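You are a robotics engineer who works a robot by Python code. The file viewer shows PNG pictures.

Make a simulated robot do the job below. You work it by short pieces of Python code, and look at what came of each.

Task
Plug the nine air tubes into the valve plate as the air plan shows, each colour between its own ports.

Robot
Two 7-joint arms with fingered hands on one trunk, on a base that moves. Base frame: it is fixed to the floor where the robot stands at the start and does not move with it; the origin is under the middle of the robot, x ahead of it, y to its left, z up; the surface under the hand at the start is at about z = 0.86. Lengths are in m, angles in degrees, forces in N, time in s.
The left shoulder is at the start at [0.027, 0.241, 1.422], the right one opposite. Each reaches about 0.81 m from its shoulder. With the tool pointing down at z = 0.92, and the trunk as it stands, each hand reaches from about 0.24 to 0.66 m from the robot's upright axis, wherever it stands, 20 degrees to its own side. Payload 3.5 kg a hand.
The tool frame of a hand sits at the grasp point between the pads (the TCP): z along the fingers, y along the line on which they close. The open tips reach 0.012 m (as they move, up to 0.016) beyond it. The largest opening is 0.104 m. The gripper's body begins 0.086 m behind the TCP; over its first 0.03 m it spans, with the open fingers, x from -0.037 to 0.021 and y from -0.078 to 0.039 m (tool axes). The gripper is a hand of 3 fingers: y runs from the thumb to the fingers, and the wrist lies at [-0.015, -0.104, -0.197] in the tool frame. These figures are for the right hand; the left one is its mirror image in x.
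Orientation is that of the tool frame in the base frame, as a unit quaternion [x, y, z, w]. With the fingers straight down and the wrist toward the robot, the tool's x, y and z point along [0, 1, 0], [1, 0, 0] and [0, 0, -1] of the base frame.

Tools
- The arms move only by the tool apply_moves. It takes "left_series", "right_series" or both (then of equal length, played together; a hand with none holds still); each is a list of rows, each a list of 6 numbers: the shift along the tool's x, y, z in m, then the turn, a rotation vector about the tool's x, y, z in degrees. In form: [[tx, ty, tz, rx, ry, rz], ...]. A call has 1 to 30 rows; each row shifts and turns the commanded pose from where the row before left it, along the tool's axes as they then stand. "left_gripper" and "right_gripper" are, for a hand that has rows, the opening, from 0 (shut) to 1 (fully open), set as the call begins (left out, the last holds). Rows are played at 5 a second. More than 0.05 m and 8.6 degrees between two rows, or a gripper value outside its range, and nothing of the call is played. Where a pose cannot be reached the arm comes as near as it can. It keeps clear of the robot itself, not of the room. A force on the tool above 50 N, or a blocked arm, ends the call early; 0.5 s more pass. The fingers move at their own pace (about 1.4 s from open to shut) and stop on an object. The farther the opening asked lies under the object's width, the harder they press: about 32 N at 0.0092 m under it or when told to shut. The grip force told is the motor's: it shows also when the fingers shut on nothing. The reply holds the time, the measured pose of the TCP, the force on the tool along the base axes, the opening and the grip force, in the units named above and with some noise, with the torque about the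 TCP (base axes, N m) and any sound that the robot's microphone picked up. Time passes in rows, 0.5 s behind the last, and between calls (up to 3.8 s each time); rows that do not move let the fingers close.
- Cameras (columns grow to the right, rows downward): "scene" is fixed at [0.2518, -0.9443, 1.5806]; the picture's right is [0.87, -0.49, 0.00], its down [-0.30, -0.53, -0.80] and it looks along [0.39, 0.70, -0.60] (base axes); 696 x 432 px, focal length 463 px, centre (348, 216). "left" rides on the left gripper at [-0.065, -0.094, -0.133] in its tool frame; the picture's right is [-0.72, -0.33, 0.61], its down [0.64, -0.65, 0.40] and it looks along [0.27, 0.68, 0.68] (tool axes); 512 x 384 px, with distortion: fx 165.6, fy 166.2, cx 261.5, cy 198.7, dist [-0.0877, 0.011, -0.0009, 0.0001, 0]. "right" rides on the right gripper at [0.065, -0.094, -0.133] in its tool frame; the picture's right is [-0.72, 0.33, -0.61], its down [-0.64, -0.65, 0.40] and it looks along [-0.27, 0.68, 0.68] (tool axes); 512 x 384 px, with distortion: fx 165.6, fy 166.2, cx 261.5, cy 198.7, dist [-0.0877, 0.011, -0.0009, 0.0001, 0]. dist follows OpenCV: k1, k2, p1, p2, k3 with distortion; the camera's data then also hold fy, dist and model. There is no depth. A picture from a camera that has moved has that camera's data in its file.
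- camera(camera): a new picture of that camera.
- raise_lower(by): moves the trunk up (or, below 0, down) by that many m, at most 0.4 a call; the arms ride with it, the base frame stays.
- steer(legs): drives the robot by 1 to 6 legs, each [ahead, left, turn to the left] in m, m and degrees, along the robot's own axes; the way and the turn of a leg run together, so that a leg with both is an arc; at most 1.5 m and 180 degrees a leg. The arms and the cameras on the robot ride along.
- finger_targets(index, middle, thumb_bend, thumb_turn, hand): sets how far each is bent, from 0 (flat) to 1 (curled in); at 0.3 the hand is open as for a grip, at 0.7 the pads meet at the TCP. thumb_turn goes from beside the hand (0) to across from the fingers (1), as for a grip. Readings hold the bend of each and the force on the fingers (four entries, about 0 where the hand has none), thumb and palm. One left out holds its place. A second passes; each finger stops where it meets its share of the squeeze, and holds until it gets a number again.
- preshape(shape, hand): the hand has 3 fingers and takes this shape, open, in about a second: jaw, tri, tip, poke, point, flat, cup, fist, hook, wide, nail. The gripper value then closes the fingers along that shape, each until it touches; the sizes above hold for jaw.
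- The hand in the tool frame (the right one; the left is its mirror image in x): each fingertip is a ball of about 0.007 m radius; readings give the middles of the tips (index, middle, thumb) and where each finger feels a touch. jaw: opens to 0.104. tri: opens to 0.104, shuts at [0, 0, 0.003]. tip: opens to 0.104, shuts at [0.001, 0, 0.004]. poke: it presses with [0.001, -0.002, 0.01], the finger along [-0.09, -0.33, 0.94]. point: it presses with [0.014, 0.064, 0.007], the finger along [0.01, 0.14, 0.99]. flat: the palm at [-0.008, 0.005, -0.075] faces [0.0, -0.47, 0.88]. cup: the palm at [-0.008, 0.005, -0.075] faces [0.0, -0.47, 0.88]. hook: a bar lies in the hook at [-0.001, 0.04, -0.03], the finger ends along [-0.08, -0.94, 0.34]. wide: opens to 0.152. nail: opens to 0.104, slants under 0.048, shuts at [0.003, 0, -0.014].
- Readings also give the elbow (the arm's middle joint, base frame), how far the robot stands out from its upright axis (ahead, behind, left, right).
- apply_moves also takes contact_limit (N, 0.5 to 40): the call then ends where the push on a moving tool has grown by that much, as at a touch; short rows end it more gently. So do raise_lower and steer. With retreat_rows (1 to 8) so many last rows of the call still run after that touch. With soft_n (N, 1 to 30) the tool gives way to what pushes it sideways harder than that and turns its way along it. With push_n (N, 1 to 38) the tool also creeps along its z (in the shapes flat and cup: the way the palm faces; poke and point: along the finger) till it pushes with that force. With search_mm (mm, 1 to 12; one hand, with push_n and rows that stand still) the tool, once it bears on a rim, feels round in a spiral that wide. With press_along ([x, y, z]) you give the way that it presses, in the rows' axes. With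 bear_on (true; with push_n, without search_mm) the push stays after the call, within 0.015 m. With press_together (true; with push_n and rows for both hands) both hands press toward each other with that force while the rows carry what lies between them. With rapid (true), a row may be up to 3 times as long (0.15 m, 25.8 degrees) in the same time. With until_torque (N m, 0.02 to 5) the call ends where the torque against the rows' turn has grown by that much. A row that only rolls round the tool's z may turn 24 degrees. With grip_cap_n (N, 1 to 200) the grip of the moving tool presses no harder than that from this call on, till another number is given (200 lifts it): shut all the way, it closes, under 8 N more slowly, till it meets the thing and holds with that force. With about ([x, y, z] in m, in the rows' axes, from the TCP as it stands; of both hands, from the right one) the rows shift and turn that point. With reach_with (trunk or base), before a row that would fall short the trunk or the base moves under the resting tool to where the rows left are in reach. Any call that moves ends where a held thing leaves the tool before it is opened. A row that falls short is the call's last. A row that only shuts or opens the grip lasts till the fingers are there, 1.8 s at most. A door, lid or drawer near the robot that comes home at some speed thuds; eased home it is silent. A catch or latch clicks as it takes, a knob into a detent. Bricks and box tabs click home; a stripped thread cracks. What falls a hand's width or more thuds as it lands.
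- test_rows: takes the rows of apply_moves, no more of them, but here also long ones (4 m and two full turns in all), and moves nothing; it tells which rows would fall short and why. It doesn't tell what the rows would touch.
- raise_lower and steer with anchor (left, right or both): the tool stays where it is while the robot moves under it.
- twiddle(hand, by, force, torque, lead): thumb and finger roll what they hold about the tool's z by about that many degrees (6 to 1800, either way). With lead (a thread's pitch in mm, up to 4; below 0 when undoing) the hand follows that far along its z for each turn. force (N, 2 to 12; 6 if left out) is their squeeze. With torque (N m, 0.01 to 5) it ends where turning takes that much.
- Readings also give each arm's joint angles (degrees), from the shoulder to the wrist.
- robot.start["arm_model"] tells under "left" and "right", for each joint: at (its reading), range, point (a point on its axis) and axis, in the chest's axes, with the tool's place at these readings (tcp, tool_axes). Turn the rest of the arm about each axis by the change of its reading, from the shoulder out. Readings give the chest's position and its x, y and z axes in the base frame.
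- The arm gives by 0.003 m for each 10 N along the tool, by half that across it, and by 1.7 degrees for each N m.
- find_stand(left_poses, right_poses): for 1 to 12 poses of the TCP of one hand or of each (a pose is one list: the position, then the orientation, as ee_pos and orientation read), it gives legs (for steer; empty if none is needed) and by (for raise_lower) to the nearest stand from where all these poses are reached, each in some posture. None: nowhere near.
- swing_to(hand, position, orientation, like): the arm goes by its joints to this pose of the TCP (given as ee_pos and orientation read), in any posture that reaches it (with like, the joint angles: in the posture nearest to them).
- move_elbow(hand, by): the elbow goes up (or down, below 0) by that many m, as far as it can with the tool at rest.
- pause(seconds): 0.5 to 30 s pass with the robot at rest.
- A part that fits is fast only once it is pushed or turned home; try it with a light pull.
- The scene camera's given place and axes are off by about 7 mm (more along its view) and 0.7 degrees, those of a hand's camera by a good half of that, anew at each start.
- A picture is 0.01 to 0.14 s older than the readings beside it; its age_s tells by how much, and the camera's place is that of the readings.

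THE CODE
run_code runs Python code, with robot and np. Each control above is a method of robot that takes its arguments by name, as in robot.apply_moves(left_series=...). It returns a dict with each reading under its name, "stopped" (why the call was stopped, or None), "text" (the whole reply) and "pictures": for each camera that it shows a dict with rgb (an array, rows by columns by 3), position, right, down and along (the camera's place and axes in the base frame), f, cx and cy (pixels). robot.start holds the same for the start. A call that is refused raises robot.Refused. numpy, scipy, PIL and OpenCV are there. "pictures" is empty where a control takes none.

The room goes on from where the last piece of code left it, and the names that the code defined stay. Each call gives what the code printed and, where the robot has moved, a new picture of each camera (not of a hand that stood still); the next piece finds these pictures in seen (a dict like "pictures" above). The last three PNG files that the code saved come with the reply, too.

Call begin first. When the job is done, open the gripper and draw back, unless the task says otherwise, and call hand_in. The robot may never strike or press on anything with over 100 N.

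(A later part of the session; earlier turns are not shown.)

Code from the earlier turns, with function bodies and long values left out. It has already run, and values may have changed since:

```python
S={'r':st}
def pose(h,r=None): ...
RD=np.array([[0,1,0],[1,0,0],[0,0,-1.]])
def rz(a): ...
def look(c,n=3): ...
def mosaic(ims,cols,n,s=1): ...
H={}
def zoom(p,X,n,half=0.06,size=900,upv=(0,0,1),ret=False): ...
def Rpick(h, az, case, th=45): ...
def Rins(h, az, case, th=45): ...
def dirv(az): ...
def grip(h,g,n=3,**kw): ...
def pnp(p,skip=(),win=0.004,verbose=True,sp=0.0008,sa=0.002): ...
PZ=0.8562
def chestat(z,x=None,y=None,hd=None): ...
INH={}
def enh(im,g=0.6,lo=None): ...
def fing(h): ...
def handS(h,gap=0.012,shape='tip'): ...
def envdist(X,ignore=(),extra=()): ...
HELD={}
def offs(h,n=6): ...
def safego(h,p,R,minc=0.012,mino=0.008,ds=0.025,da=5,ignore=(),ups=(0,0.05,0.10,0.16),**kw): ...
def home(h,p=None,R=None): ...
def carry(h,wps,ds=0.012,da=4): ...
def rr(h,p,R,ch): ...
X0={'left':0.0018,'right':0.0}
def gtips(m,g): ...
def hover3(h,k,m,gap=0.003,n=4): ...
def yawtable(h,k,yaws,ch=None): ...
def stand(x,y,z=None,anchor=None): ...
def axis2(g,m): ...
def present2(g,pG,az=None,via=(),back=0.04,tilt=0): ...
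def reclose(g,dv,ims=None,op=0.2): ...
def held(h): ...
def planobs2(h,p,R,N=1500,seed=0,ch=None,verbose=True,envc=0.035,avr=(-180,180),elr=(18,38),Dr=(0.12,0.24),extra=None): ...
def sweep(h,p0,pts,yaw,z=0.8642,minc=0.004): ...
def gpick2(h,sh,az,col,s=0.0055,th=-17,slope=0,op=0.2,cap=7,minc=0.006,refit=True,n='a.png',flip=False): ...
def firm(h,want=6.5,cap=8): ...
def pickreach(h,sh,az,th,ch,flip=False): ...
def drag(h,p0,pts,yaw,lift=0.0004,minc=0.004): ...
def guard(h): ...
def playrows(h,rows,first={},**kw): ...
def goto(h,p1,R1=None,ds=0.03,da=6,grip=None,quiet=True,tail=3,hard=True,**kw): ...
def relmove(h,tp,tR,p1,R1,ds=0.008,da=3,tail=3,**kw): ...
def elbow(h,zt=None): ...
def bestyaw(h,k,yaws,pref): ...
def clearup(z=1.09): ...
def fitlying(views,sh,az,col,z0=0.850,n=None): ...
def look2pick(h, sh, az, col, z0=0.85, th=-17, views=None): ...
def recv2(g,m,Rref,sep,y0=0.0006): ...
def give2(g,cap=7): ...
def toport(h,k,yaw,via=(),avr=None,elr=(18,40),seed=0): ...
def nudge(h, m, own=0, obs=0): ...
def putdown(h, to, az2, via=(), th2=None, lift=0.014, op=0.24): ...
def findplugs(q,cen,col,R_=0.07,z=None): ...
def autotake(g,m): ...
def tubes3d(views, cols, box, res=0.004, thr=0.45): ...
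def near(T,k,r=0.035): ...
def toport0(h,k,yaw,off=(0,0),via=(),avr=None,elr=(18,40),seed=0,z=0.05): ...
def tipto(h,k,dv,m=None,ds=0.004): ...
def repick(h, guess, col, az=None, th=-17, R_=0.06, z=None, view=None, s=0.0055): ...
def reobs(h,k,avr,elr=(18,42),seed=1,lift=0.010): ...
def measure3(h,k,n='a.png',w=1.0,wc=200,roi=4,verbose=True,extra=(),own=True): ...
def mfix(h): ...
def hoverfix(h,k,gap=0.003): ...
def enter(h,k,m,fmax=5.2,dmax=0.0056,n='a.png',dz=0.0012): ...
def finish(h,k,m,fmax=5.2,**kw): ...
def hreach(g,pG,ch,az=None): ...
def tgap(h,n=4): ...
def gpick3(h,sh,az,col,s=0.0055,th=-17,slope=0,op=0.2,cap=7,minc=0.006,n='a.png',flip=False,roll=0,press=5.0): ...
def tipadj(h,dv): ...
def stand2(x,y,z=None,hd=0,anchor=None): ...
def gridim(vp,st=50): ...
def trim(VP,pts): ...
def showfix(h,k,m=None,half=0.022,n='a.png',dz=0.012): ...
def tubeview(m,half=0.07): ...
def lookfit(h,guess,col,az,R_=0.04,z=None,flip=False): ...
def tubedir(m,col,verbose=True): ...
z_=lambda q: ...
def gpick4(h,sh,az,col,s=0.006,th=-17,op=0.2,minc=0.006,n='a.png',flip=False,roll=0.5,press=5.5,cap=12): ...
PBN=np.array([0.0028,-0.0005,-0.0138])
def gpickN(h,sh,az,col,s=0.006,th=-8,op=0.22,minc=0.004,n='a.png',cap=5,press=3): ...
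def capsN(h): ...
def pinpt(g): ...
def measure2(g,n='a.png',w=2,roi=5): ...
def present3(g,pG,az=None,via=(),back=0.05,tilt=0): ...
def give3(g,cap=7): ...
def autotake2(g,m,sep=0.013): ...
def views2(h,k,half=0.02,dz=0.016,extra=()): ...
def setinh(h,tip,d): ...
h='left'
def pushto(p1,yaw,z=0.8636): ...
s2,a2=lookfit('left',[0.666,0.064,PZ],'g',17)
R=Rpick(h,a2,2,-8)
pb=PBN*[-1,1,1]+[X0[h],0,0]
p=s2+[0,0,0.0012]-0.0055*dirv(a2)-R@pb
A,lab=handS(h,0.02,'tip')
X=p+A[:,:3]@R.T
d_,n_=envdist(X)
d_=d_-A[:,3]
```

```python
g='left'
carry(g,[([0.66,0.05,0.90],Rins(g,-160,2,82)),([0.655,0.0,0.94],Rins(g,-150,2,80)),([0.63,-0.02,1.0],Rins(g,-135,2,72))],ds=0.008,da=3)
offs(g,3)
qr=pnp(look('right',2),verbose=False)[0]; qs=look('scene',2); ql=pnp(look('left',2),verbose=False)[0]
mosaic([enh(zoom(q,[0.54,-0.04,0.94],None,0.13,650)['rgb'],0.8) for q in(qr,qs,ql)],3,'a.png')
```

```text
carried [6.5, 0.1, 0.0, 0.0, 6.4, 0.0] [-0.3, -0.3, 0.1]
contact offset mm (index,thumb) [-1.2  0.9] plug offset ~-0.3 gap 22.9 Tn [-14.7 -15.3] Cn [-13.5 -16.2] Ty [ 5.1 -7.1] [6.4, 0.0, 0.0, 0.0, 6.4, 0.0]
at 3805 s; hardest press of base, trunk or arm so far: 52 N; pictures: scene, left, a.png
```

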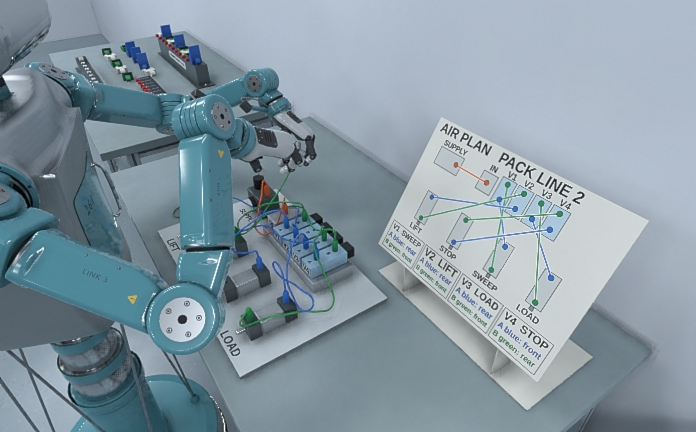

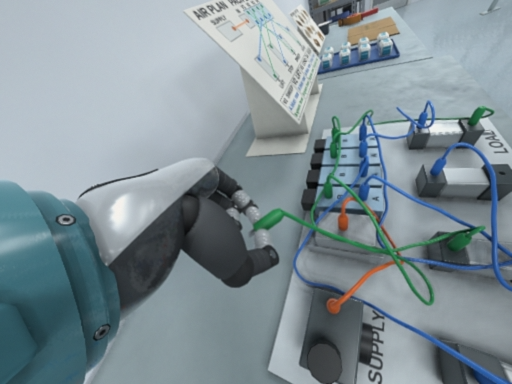

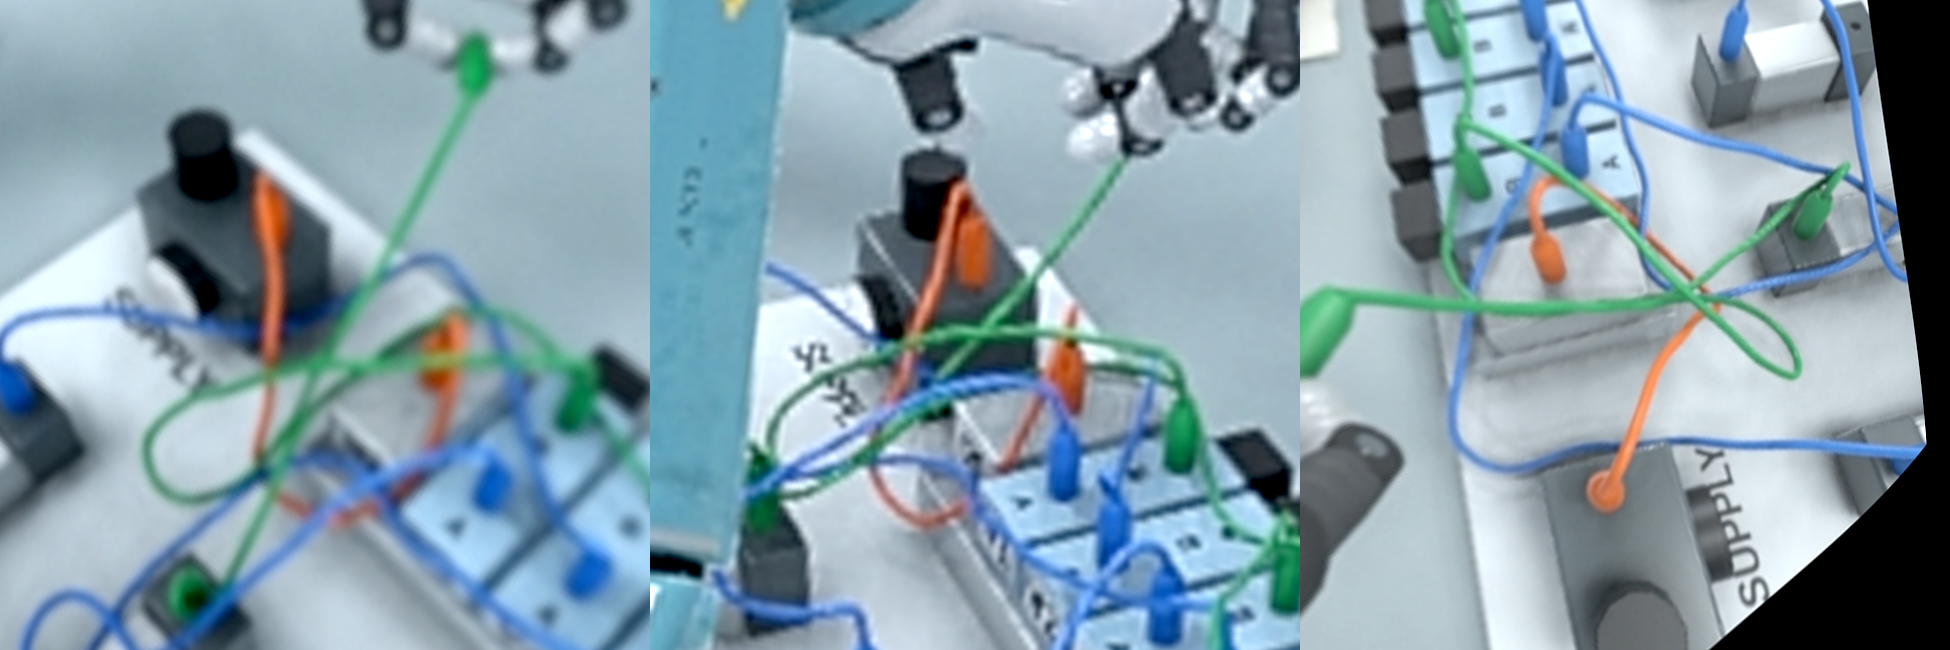

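```python
safego('right',[0.48,-0.24,1.14],pose('right')[1])
carry(g,[([0.58,-0.02,1.05],Rins(g,-120,2,55)),([0.53,-0.01,1.08],Rins(g,-108,2,40))],ds=0.008,da=3)
stand2(0.025,-0.03,1.26,0,anchor='left'); offs(g,3)
qr=pnp(look('right',2),verbose=False)[0]; qs=look('scene',2); ql=pnp(look('left',2),verbose=False)[0]
mosaic([enh(zoom(q,[0.52,-0.05,0.97],None,0.14,650)['rgb'],0.8) for q in(qr,qs,ql)],3,'a.png')
```

```text
carried [6.4, 0.0, 0.0, 0.1, 6.3, 0.1] [-0.1, 0.5, 0.3]
trunk None
steer None [0.0293, -0.0294, -11.7]
steer None [0.0259, -0.0291, 0.0]
[0.0613, -0.0295, 1.2579] [0.5292, -0.008, 1.0826] [0.4868, -0.1398, 1.1702]
contact offset mm (index,thumb) [-0.1 -0.7] plug offset ~-0.7 gap 21.5 Tn [-14.3 -15.4] Cn [-14.3 -14.7] Ty [ 5.3 -8. ] [7.1, 0.1, 0.0, 0.0, 7.1, 0.0]
at 3816 s; hardest press of base, trunk or arm so far: 52 N; pictures: scene, right, left, a.png
```

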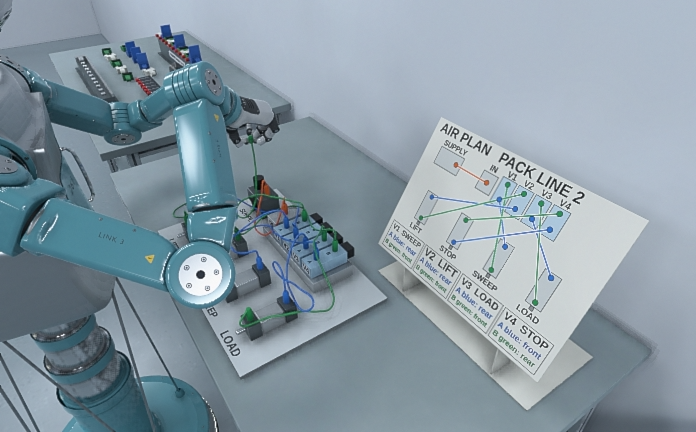

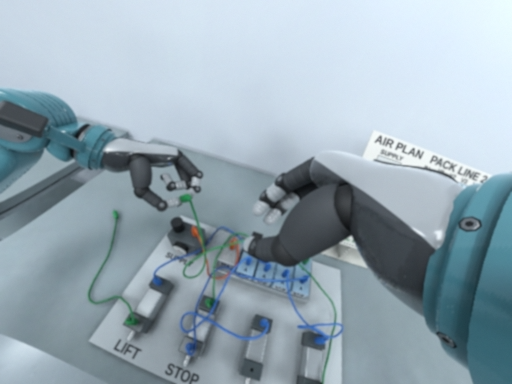

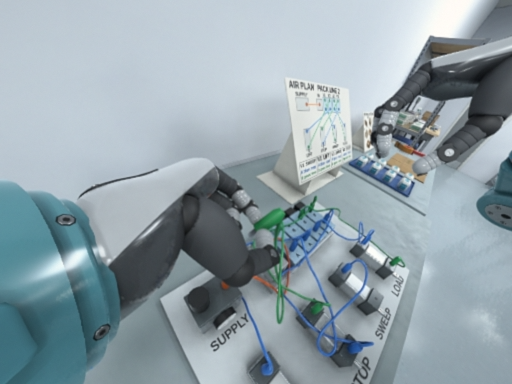

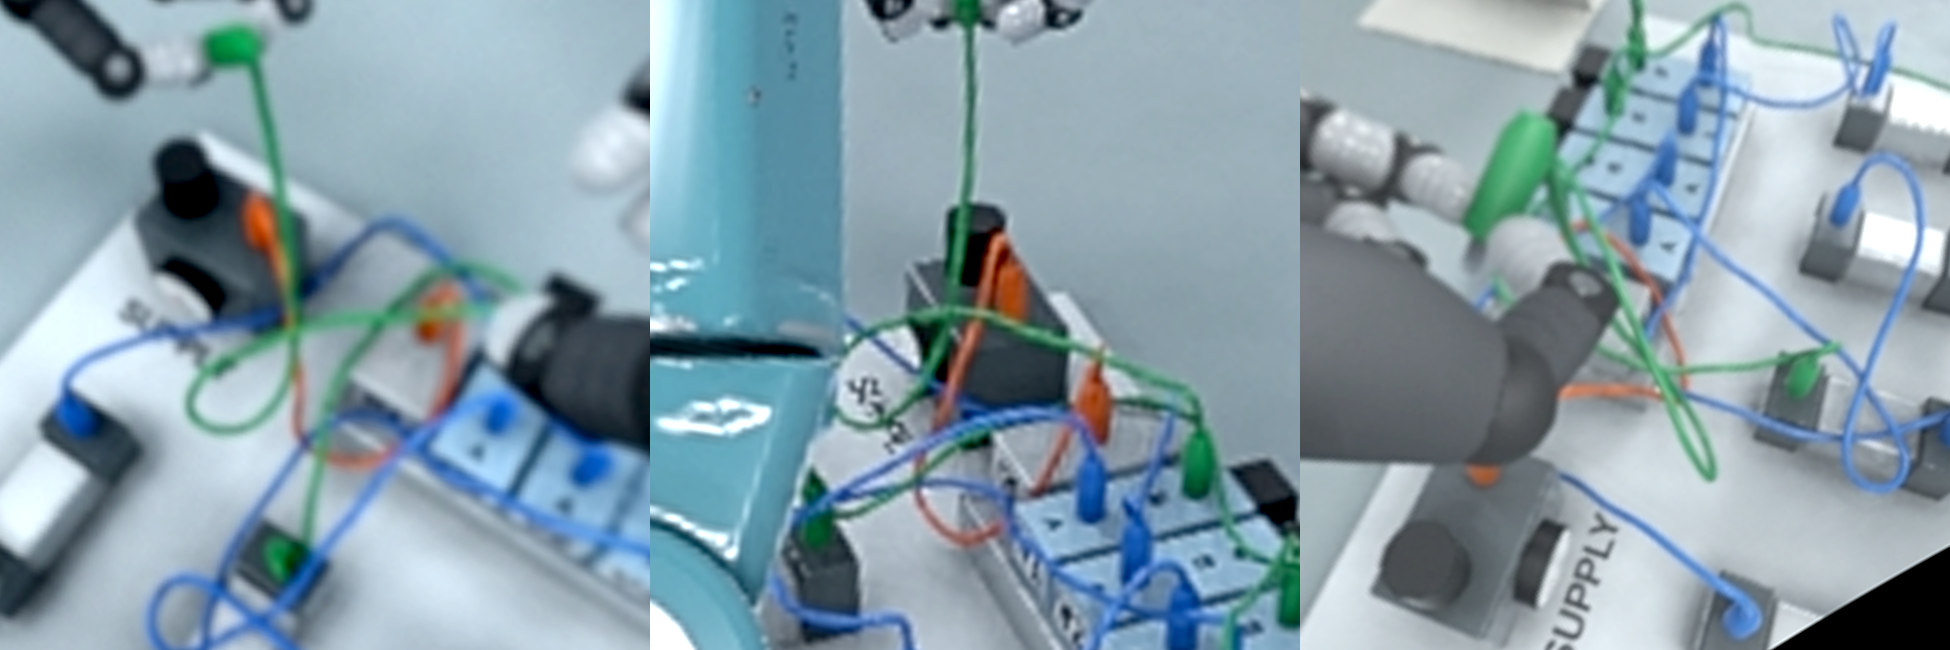

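```python
m=present3(g,[0.50,-0.03,1.05],-103,via=[([0.51,-0.01,1.06],Rins(g,-103,2,20))],back=0.06)
tubeview(m); tubedir(m,'g')
```

```text
carried [6.8, 0.2, 0.1, 0.1, 6.8, 0.0] [0.3, -0.2, 0.0]
pnp 0 5 rms 0.17 giver frame [  2.8  -1.5 -14.2] [ 0.994  0.028 -0.104] s 3.2 off 0.7 | in receiver [ 3.  -0.5 61. ] [-0.03  -0.125  0.992]
tips=[[-0.0031, 0.0097, -0.014], [0.0092, -0.0021, -0.0579], [-0.0022, -0.0126, -0.0151]] ff=[6.4, 0.0, 0.0, 0.0, 6.4, 0.0] g=7.1 w=0.0072 F=[-0.8, 0.2, 0.0]
r,height,angle from thumb (+ = toward tool +x) [(12, -17, -27, 542), (20, -17, -16, 72)]
at 3827 s; hardest press of base, trunk or arm so far: 52 N; pictures: scene, right, left, a.png, b.png
```

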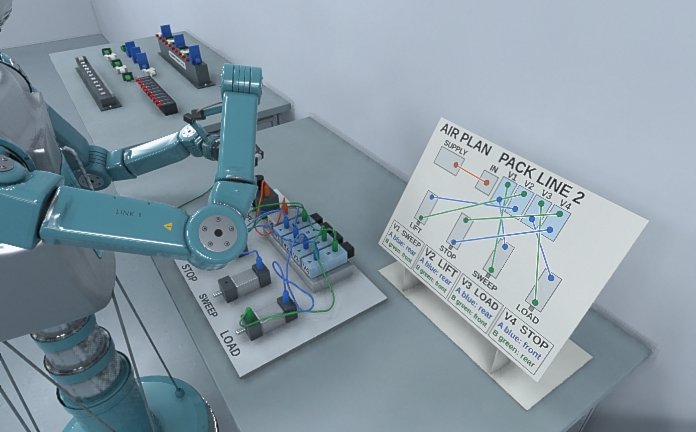

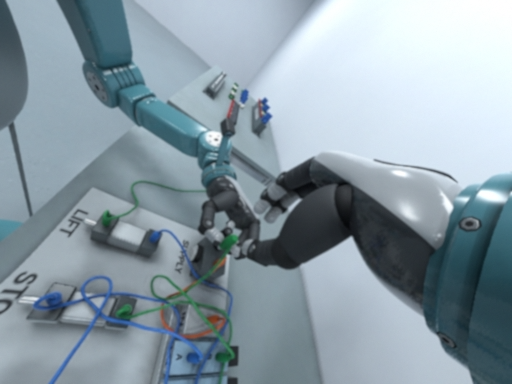

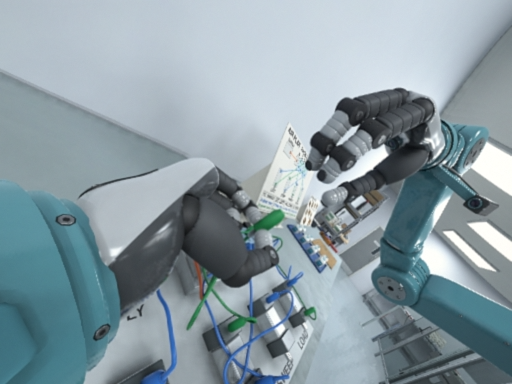

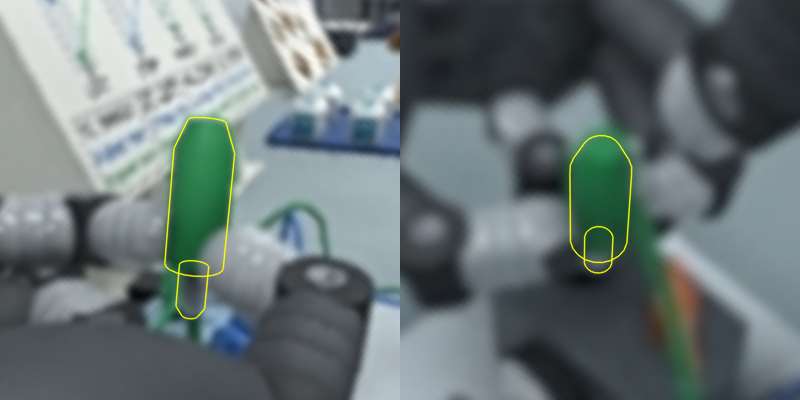

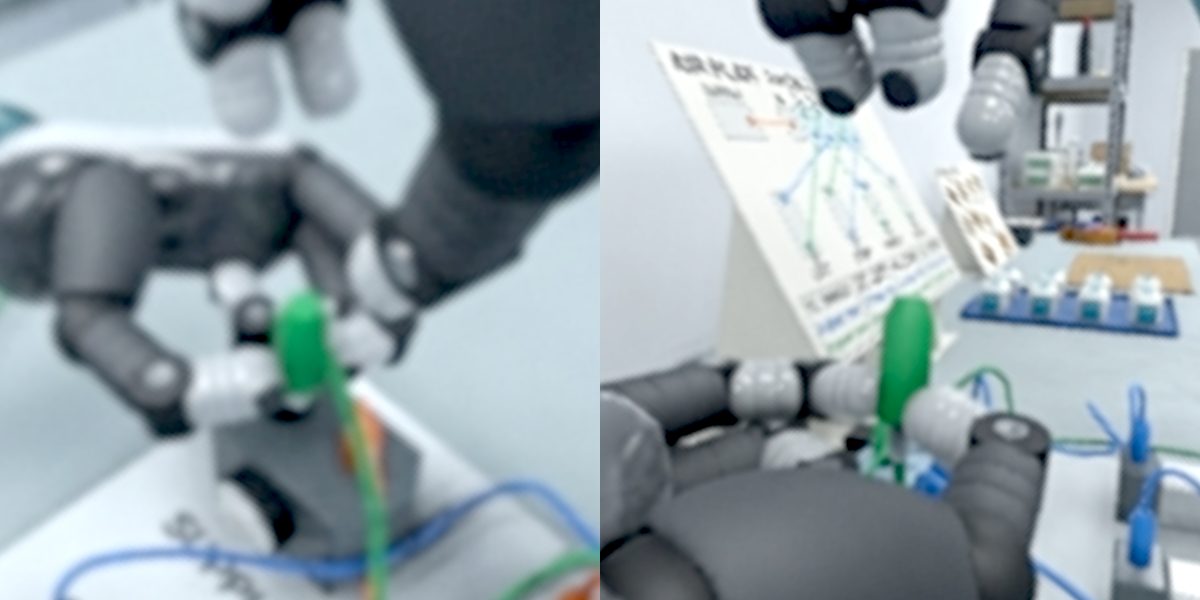

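```python
HELD[g]['s']=0.004
m['Rref']=rz(-17)@m['Rref']
autotake2(g,m,sep=0.015)
```

```text
pnp 0 7 rms 0.15 giver frame [  2.7  -2.1 -14.9] [ 0.99  -0.003 -0.141] s 3.1 off 0.2 | in receiver [ 0.7  0.7 33.1] [0.032 0.027 0.999]
at [ 0.1 -0.4  0. ] ff [0.0, 0.1, 0.0, 0.1, 0.0, 0.0] [6.4, 0.0, 0.0, 0.0, 6.4, 0.0]
recv tips=[[0.009, 0.0076, 0.0043], [-0.0089, 0.0096, 0.0036], [-0.0006, -0.012, 0.0033]] ff=[0.9, 2.0, 0.0, 0.1, 2.4, 0.1] g=3.1 w=0.0069 F=[-0.4, -0.4, 0.6] [-0.9  0.3 12.3]
giver tips=[[-0.0037, 0.0095, -0.0139], [0.0086, -0.003, -0.0574], [-0.003, -0.0147, -0.0153]] ff=[5.0, 0.0, 0.0, 0.0, 5.0, 0.0] g=5.1 w=0.0072 F=[-0.1, 0.4, -0.3]
grip ok [-0.9  0.3 12.3] 0.3
at 3836 s; hardest press of base, trunk or arm so far: 52 N; pictures: scene, right, a.png
```

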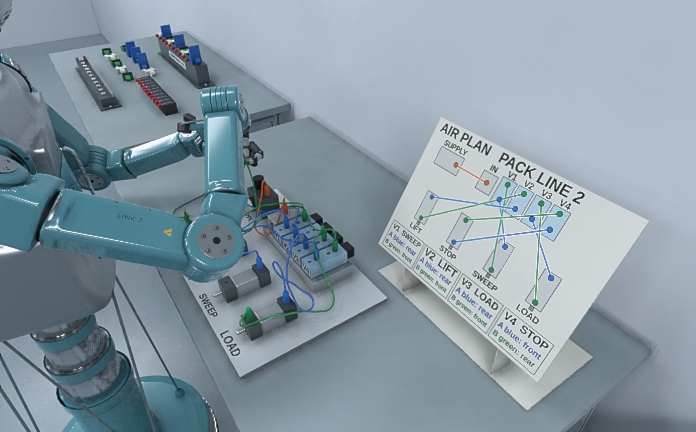

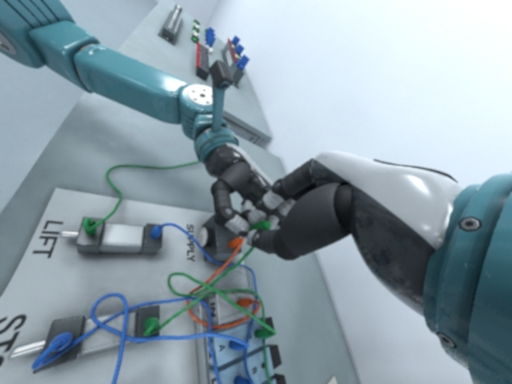

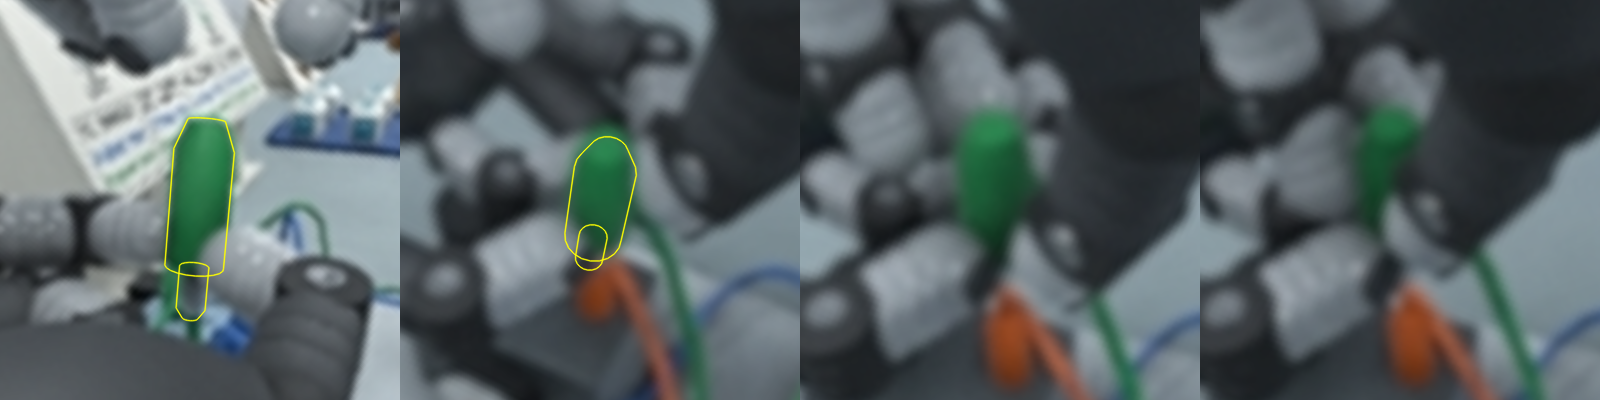

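```python
give3(g); h='right'; k='SWf'
for b in((-0.08,-0.1),(-0.10,-0.13),(-0.10,-0.2),(-0.07,-0.18)):
    print(b,yawtable(h,k,[40,60,80,100,115],chestat(1.26,b[0],b[1],0)))
home('left',[0.47,0.17,1.12],Rins('left',-90,2,60))
qr=pnp(look('right',2),verbose=False)[0]; qs=look('scene',2); ql=pnp(look('left',2),verbose=False)[0]
mosaic([enh(zoom(q,[0.50,-0.05,0.97],None,0.14,650)['rgb'],0.8) for q in(qr,qs,ql)],3,'a.png')
```

```text
recv tips=[[0.0093, 0.0083, 0.0041], [-0.0092, 0.0101, 0.004], [-0.0006, -0.0115, 0.0023]] ff=[1.4, 2.7, 0.0, 0.0, 3.8, 0.0] g=4.7 w=0.0055 F=[0.7, -0.1, 0.0] [-0.8  1.  12.5]
elbow up left 0.988 -> 1.0532 None
(-0.08, -0.1) [(40, 28, 8.3, 'cyl'), (60, 35, 8.3, 'cyl'), (80, 44, 8.3, 'cyl'), (100, 53, 8.3, 'cyl'), (115, 34, 8.3, 'cyl')]
(-0.1, -0.13) [(40, 34, 8.3, 'cyl'), (60, 41, 8.3, 'cyl'), (80, 47, 8.3, 'cyl'), (100, 50, 8.3, 'cyl'), (115, 34, 8.3, 'cyl')]
(-0.1, -0.2) [(40, 39, 8.3, 'cyl'), (60, 45, 8.3, 'cyl'), (80, 44, 8.3, 'cyl'), (100, 41, 8.3, 'cyl'), (115, 36, 8.3, 'cyl')]
(-0.07, -0.18) [(40, 31, 8.3, 'cyl'), (60, 36, 8.3, 'cyl'), (80, 45, 8.3, 'cyl'), (100, 43, 8.3, 'cyl'), (115, 37, 8.3, 'cyl')]
elbow left None [0.208, 0.4571, 1.1357] [42.1, 56.7, -19.0, 130.4, 68.0, -79.5, 61.5]
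at 3851 s; hardest press of base, trunk or arm so far: 52 N; pictures: scene, left, a.png
```

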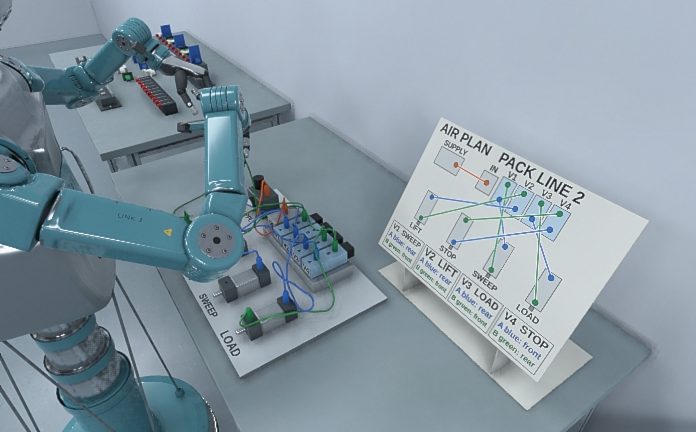

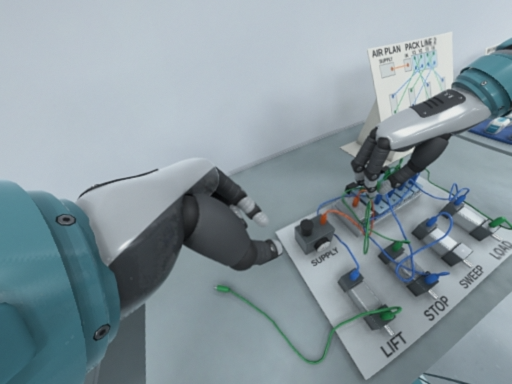

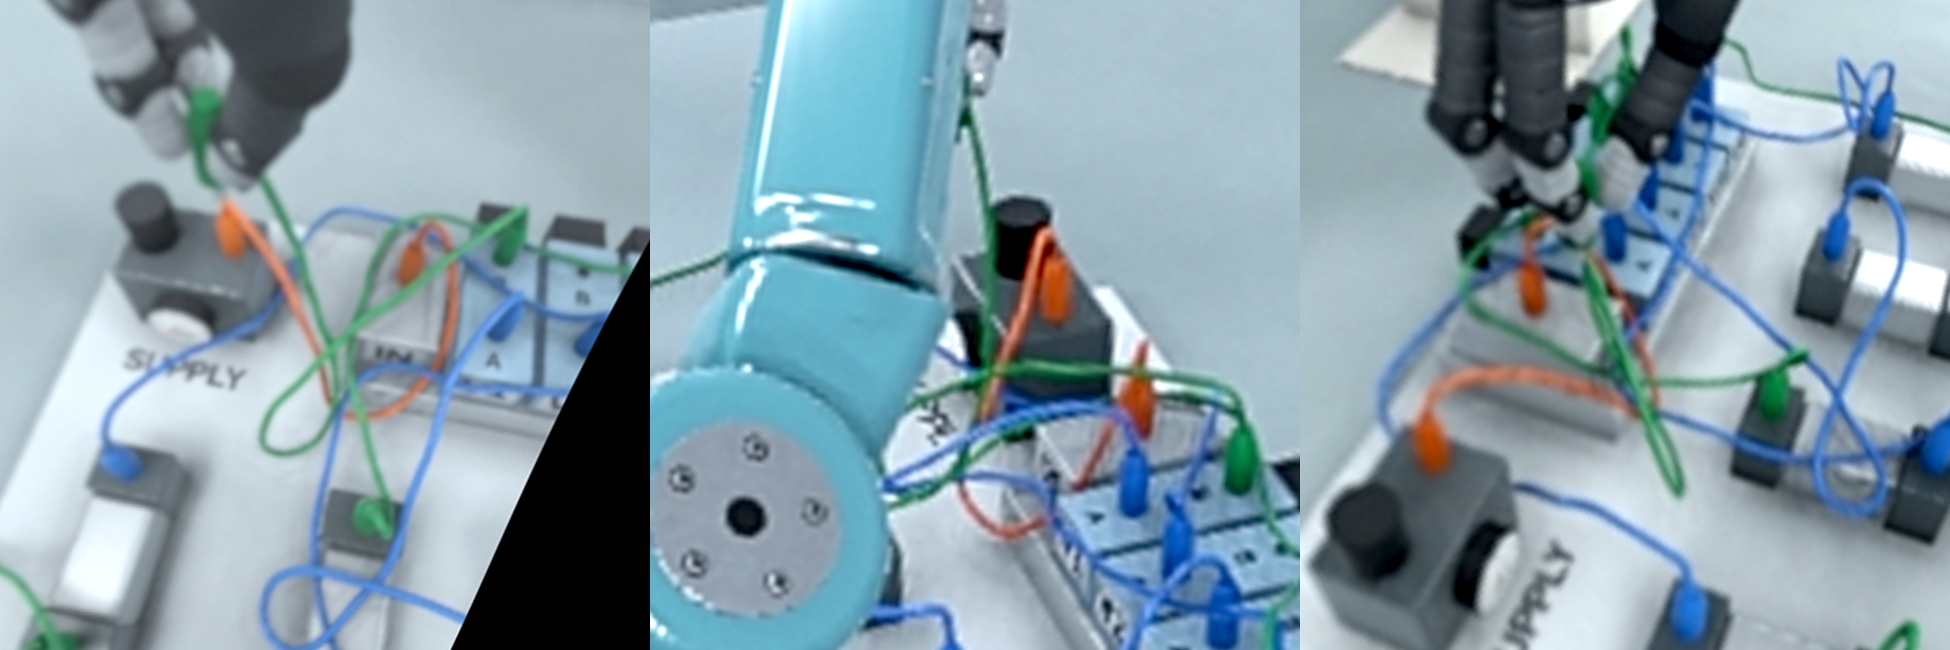

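```python
carry(h,[([0.49,-0.05,1.14],rz(75)@RD)])
stand2(-0.10,-0.14,1.26,0); print(fing(h))
qr=pnp(look('right',2),verbose=False)[0]; qs=look('scene',2); ql=pnp(look('left',2),verbose=False)[0]
mosaic([enh(zoom(q,[0.46,-0.14,1.0],None,0.17,650)['rgb'],0.8) for q in(qr,qs,ql)],3,'a.png')
```

```text
carried [1.5, 4.8, 0.0, 0.1, 5.6, 0.0] [-0.6, -0.3, -0.8]
steer None [-0.1028, -0.1403, -0.1]
[-0.0683, -0.1412, 1.2592] [0.3401, 0.059, 1.1212] [0.359, -0.1621, 1.1376]
tips=[[0.0086, 0.0075, 0.0045], [-0.0088, 0.0093, 0.0033], [-0.0002, -0.0109, 0.0032]] ff=[2.8, 3.4, 0.0, 0.1, 4.7, 0.0] g=5.2 w=0.0048 F=[0.0, 0.7, -0.1]
at 3855 s; hardest press of base, trunk or arm so far: 52 N; pictures: scene, right, left, a.png
```

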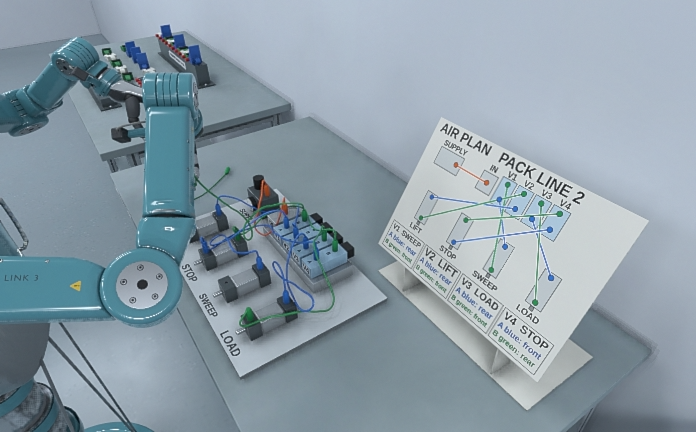

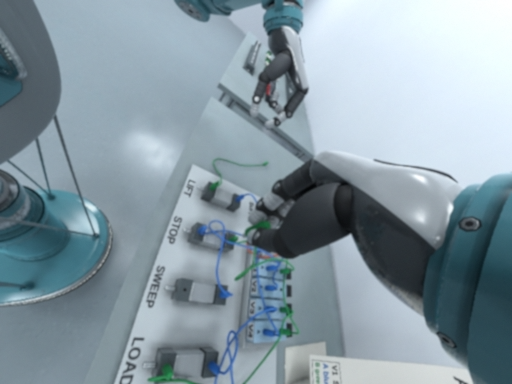

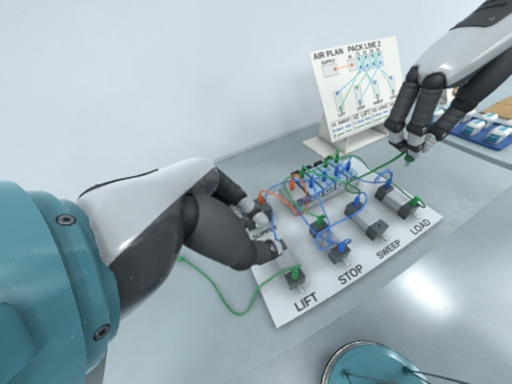

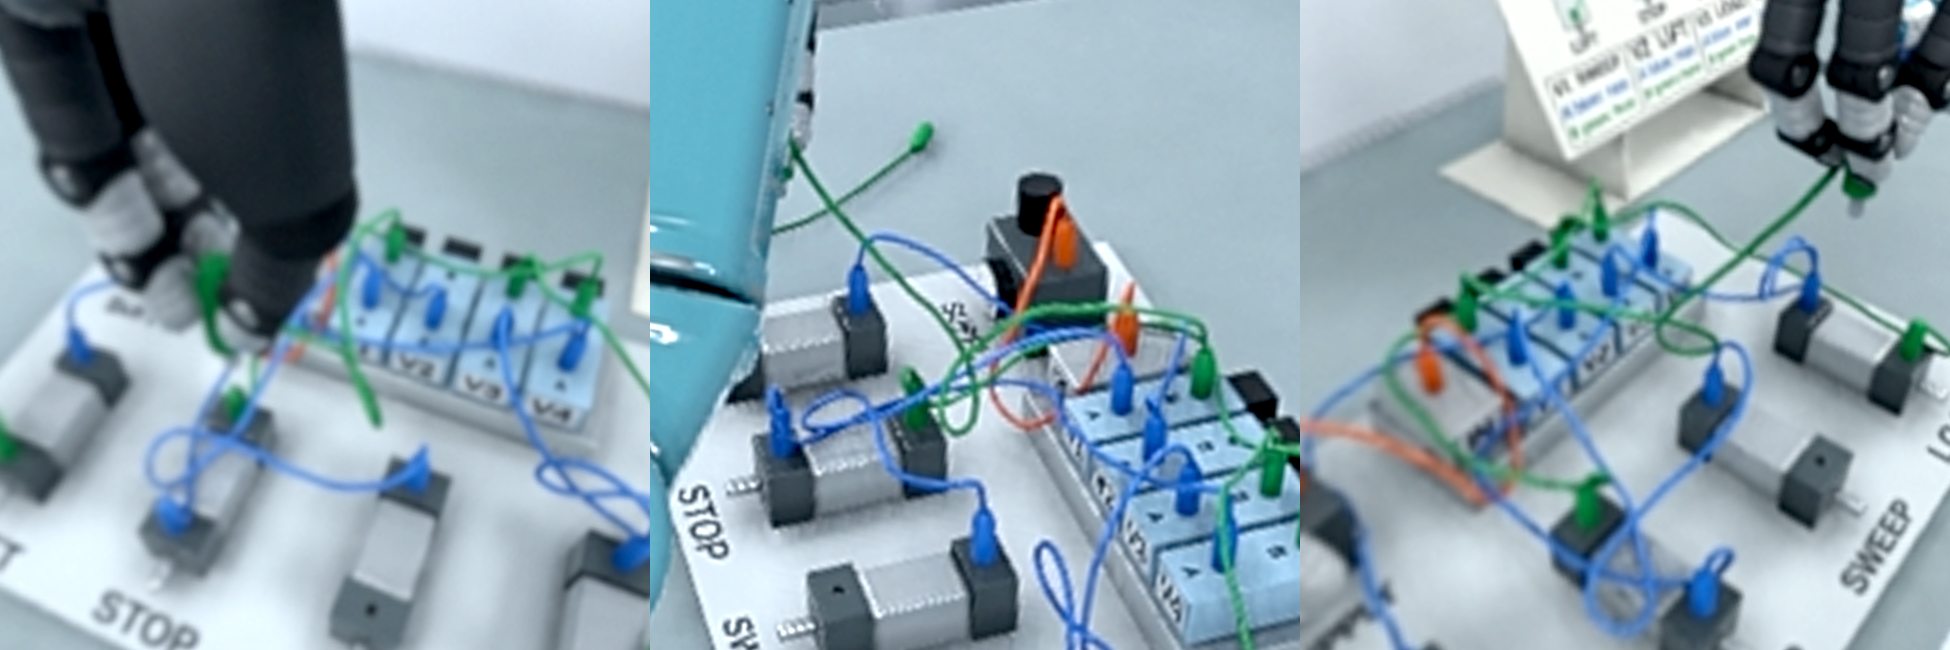

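```python
INH0=INH[h]; yaw=85
m=toport0(h,k,yaw,avr=(-130,-20),elr=(18,36),z=0.06)
```

```text
obs score 0.447 av -38 (own 50) el 25 D 0.202 nf 7 margin 23 [ 0.3835 -0.0487  0.9628] [ 0.46  0.58 -0.67] 34
carried [2.9, 3.4, 0.0, 0.0, 4.8, 0.0] [-0.1, 0.3, 0.5]
pnp 9 5 d [ 0.066 -0.105 -0.992] rms 0.127 inhand [-1.1 -0.8 20.7] [-0.071 -0.097  0.993] circ [-0.9  0.7 11.7] tip-hole [ 6.3 -0.7 27.6]
at 3865 s; hardest press of base, trunk or arm so far: 52 N; pictures: scene, right, left, a.png
```

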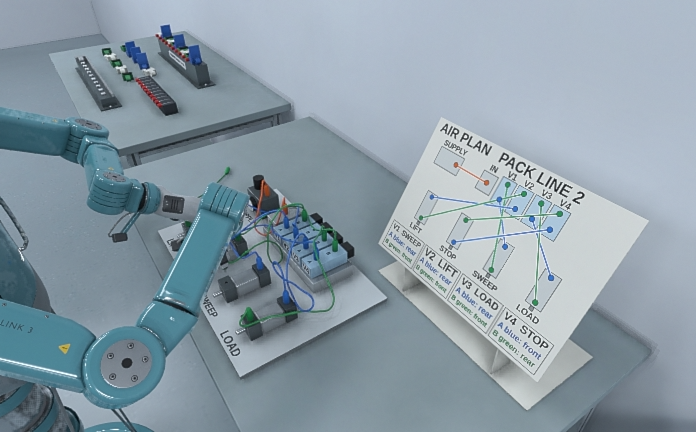

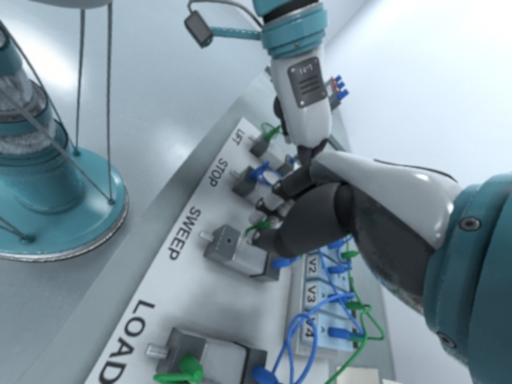

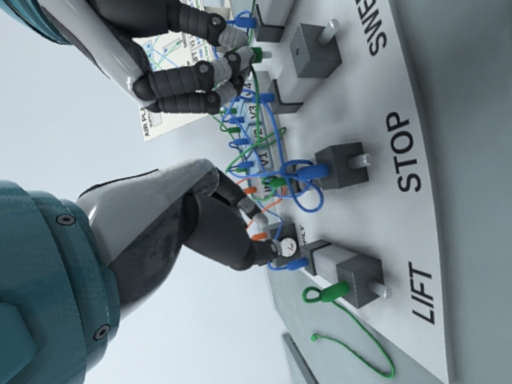

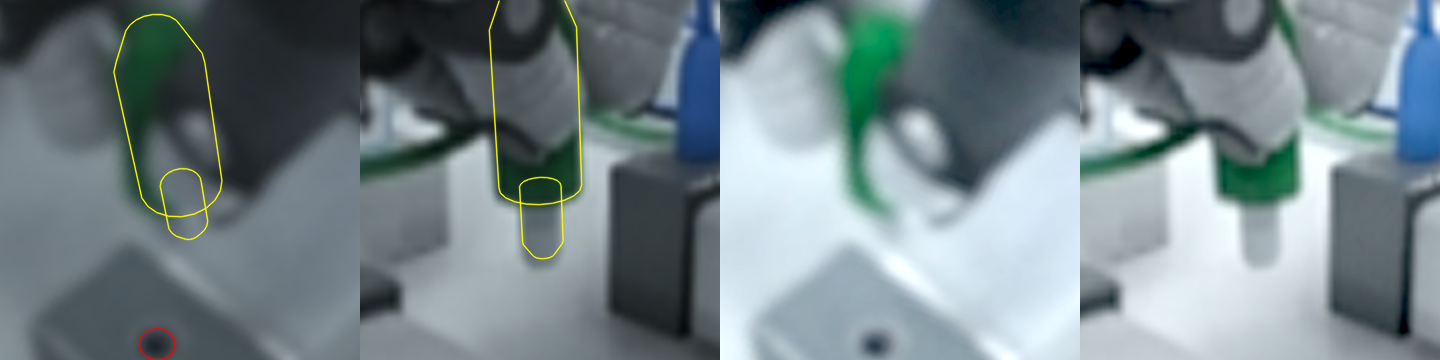

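```python
INH[h]=(np.array([X0[h]-0.0008,0.0003,0.0215]),np.array([0,0,1.]))
tipto(h,k,[0,0,12])
q1=pnp(look('left',4),verbose=False)[0]; p_,R_=pose(h)
obs_=[planobs3(h,H[k]+[0,0,0.045],R_,N=1500,avr=avr,elr=(14,38),Dr=(0.12,0.26),azo_=-38) for avr in((-150,-90),(10,45))]
```

```text
obs score 0.546 av -118 (own -38) el 34 D 0.260 nf 10 margin 27 [ 0.5009 -0.1783  0.9947] [ 0.44 -0.43 -0.79] 24
no observer 431
at 3866 s; hardest press of base, trunk or arm so far: 52 N; pictures: scene, right
```

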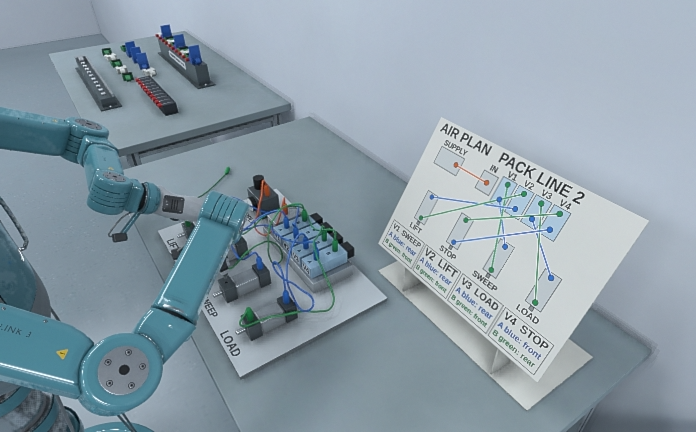

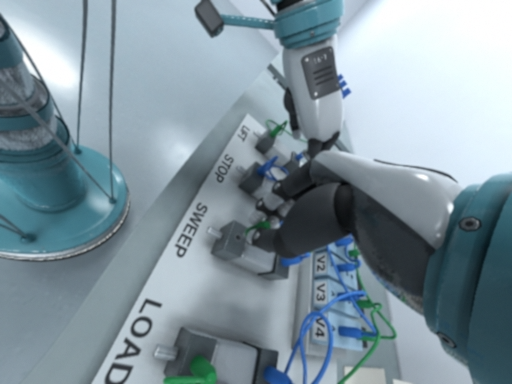

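```python
m,VP=views2(h,k,half=0.024,dz=0.022)
```

```text
pnp 8 6
at 3866 s; hardest press of base, trunk or arm so far: 52 N; pictures: a.png
```

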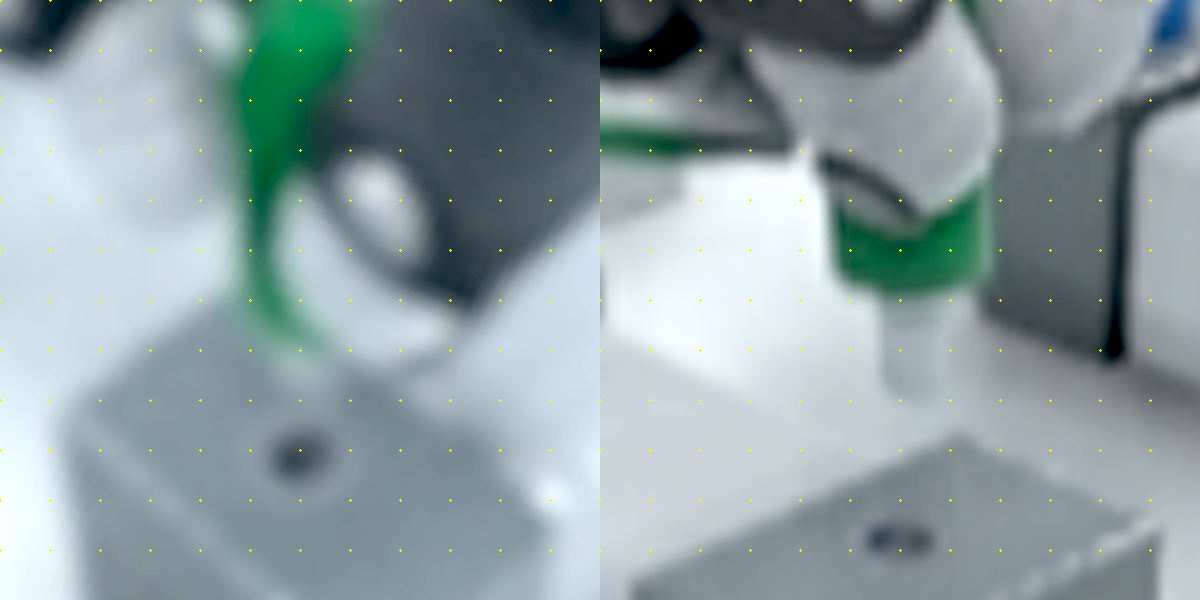

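```python
tp_=trim(VP,[(303,368),(313,400)]); print(tp_,np.round((tp_[0]-H[k])*1e3,1))
setinh(h,tp_[0],[0.0,0,-1])
m=hoverfix(h,k); m=showfix(h,k,m)
```

```text
(array([ 0.3688, -0.2152,  0.9135]), [4.371903121781909, 4.441213339974505]) [-0.4 -0.8 13.2]
[ 1.3  1.1 20.5] [ 0.005 -0.001  1.   ]
pnp 7 5 tip [0.3 0.3 2.7] [-0.002 -0.002 -1.   ]
at 3868 s; hardest press of base, trunk or arm so far: 52 N; pictures: scene, right, a.png
```

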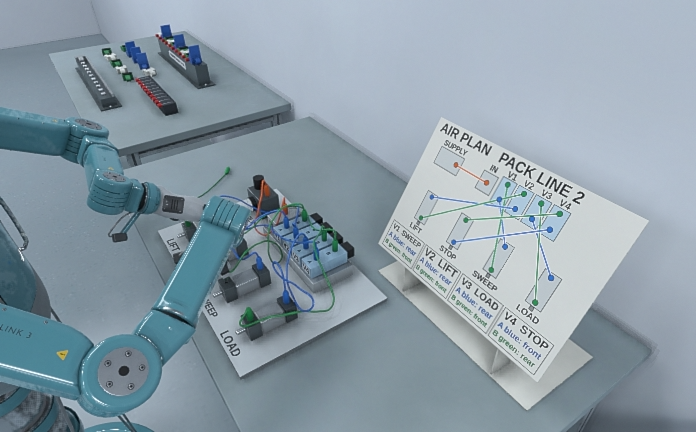

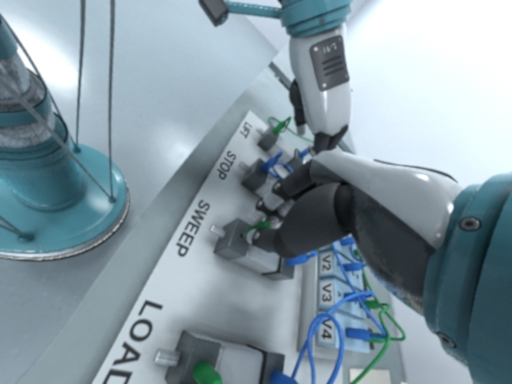

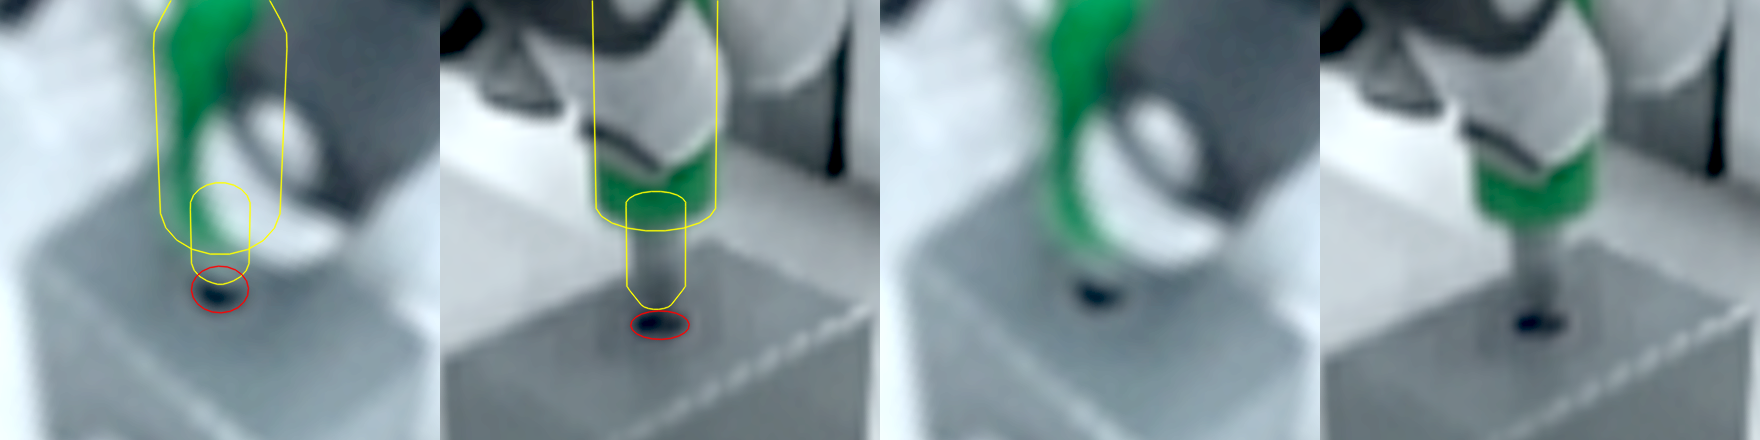

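```python
m=finish(h,k,m,yaw=85)
```

```text
[0.1, 0.3, 1.8] F-0.2 | [0.1, 0.4, 0.4] F-0.1 | [-0.5, -0.5, -0.4] F-0.2 | [0.0, 0.4, -1.5] F0.0 | [-0.1, 0.5, -2.0] F1.0 | [-0.0, 0.1, -3.2] F2.7 | [0.0, 0.3, -3.9] F3.6 | [-0.1, 0.2, -4.5] F3.5 | [0.4, 0.2, -6.0] F4.6 [] 
tips=[[0.0075, 0.0069, 0.0043], [-0.0088, 0.0093, 0.0033], [0.0004, -0.0098, 0.0034]] ff=[4.0, 5.1, 0.1, 0.0, 7.1, 0.0] g=7.2 w=0.0048 F=[-0.2, -0.2, 5.2] [-1.7  1.  11. ]
at [0.4 0.3 0.1] [0.1, 0.0, 0.0, 0.0, 0.1, 0.1]
tips=[[0.0088, 0.0081, 0.0037], [-0.0078, 0.0066, 0.0045], [0.0002, -0.0121, 0.0027]] ff=[2.4, 4.1, 0.0, 0.1, 5.7, 0.0] g=4.8 w=0.0028 F=[0.9, 0.1, 0.3] [ 1.2 -0.6 11.5]
[0.3, 0.2, 26.0] F[-0.7, 0.6, 1.0] c[-0.1, 0.6, 11.6] | [0.5, 0.3, 25.9] F[1.0, -1.3, 4.9] c[1.2, -0.0, 11.0] | [1.2, 0.4, 25.1] F[1.6, 0.9, 6.5] c[1.3, -0.1, 11.1] | [1.4, 0.4, 24.5] F[0.7, 0.6, 7.9] c[1.3, -0.1, 11.1] | [1.1, 0.7, 23.5] F[0.9, 0.1, 10.7] c[1.3, -0.1, 11.1] | [0.3, 0.8, 20.7] F[1.8, -0.4, 8.8] c[1.3, -0.1, 11.1] | [0.2, 0.5, 19.4] F[1.9, 0.5, 8.9] c[1.3, -0.1, 11.1]
SNAP tips=[[0.009, 0.0078, 0.0042], [-0.0074, 0.0068, 0.0039], [0.0005, -0.0112, 0.0035]] ff=[8.9, 14.7, 0.1, 0.0, 16.1, 0.0] g=13.7 w=0.0017 F=[1.9, 0.5, 8.9]
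shift None [0.368, -0.2164, 0.987] tips=[[0.0077, 0.0201, 0.0031], [-0.0082, 0.0205, 0.0038], [0.0007, -0.0207, 0.003]] ff=[0.0, 0.0, 0.0, 0.0, 0.0, 0.0] g=0.0 w=0.0272 F=[-0.4, 0.2, 0.0] []
at 3892 s; hardest press of base, trunk or arm so far: 52 N; pictures: scene, right, b.png, a.png
```

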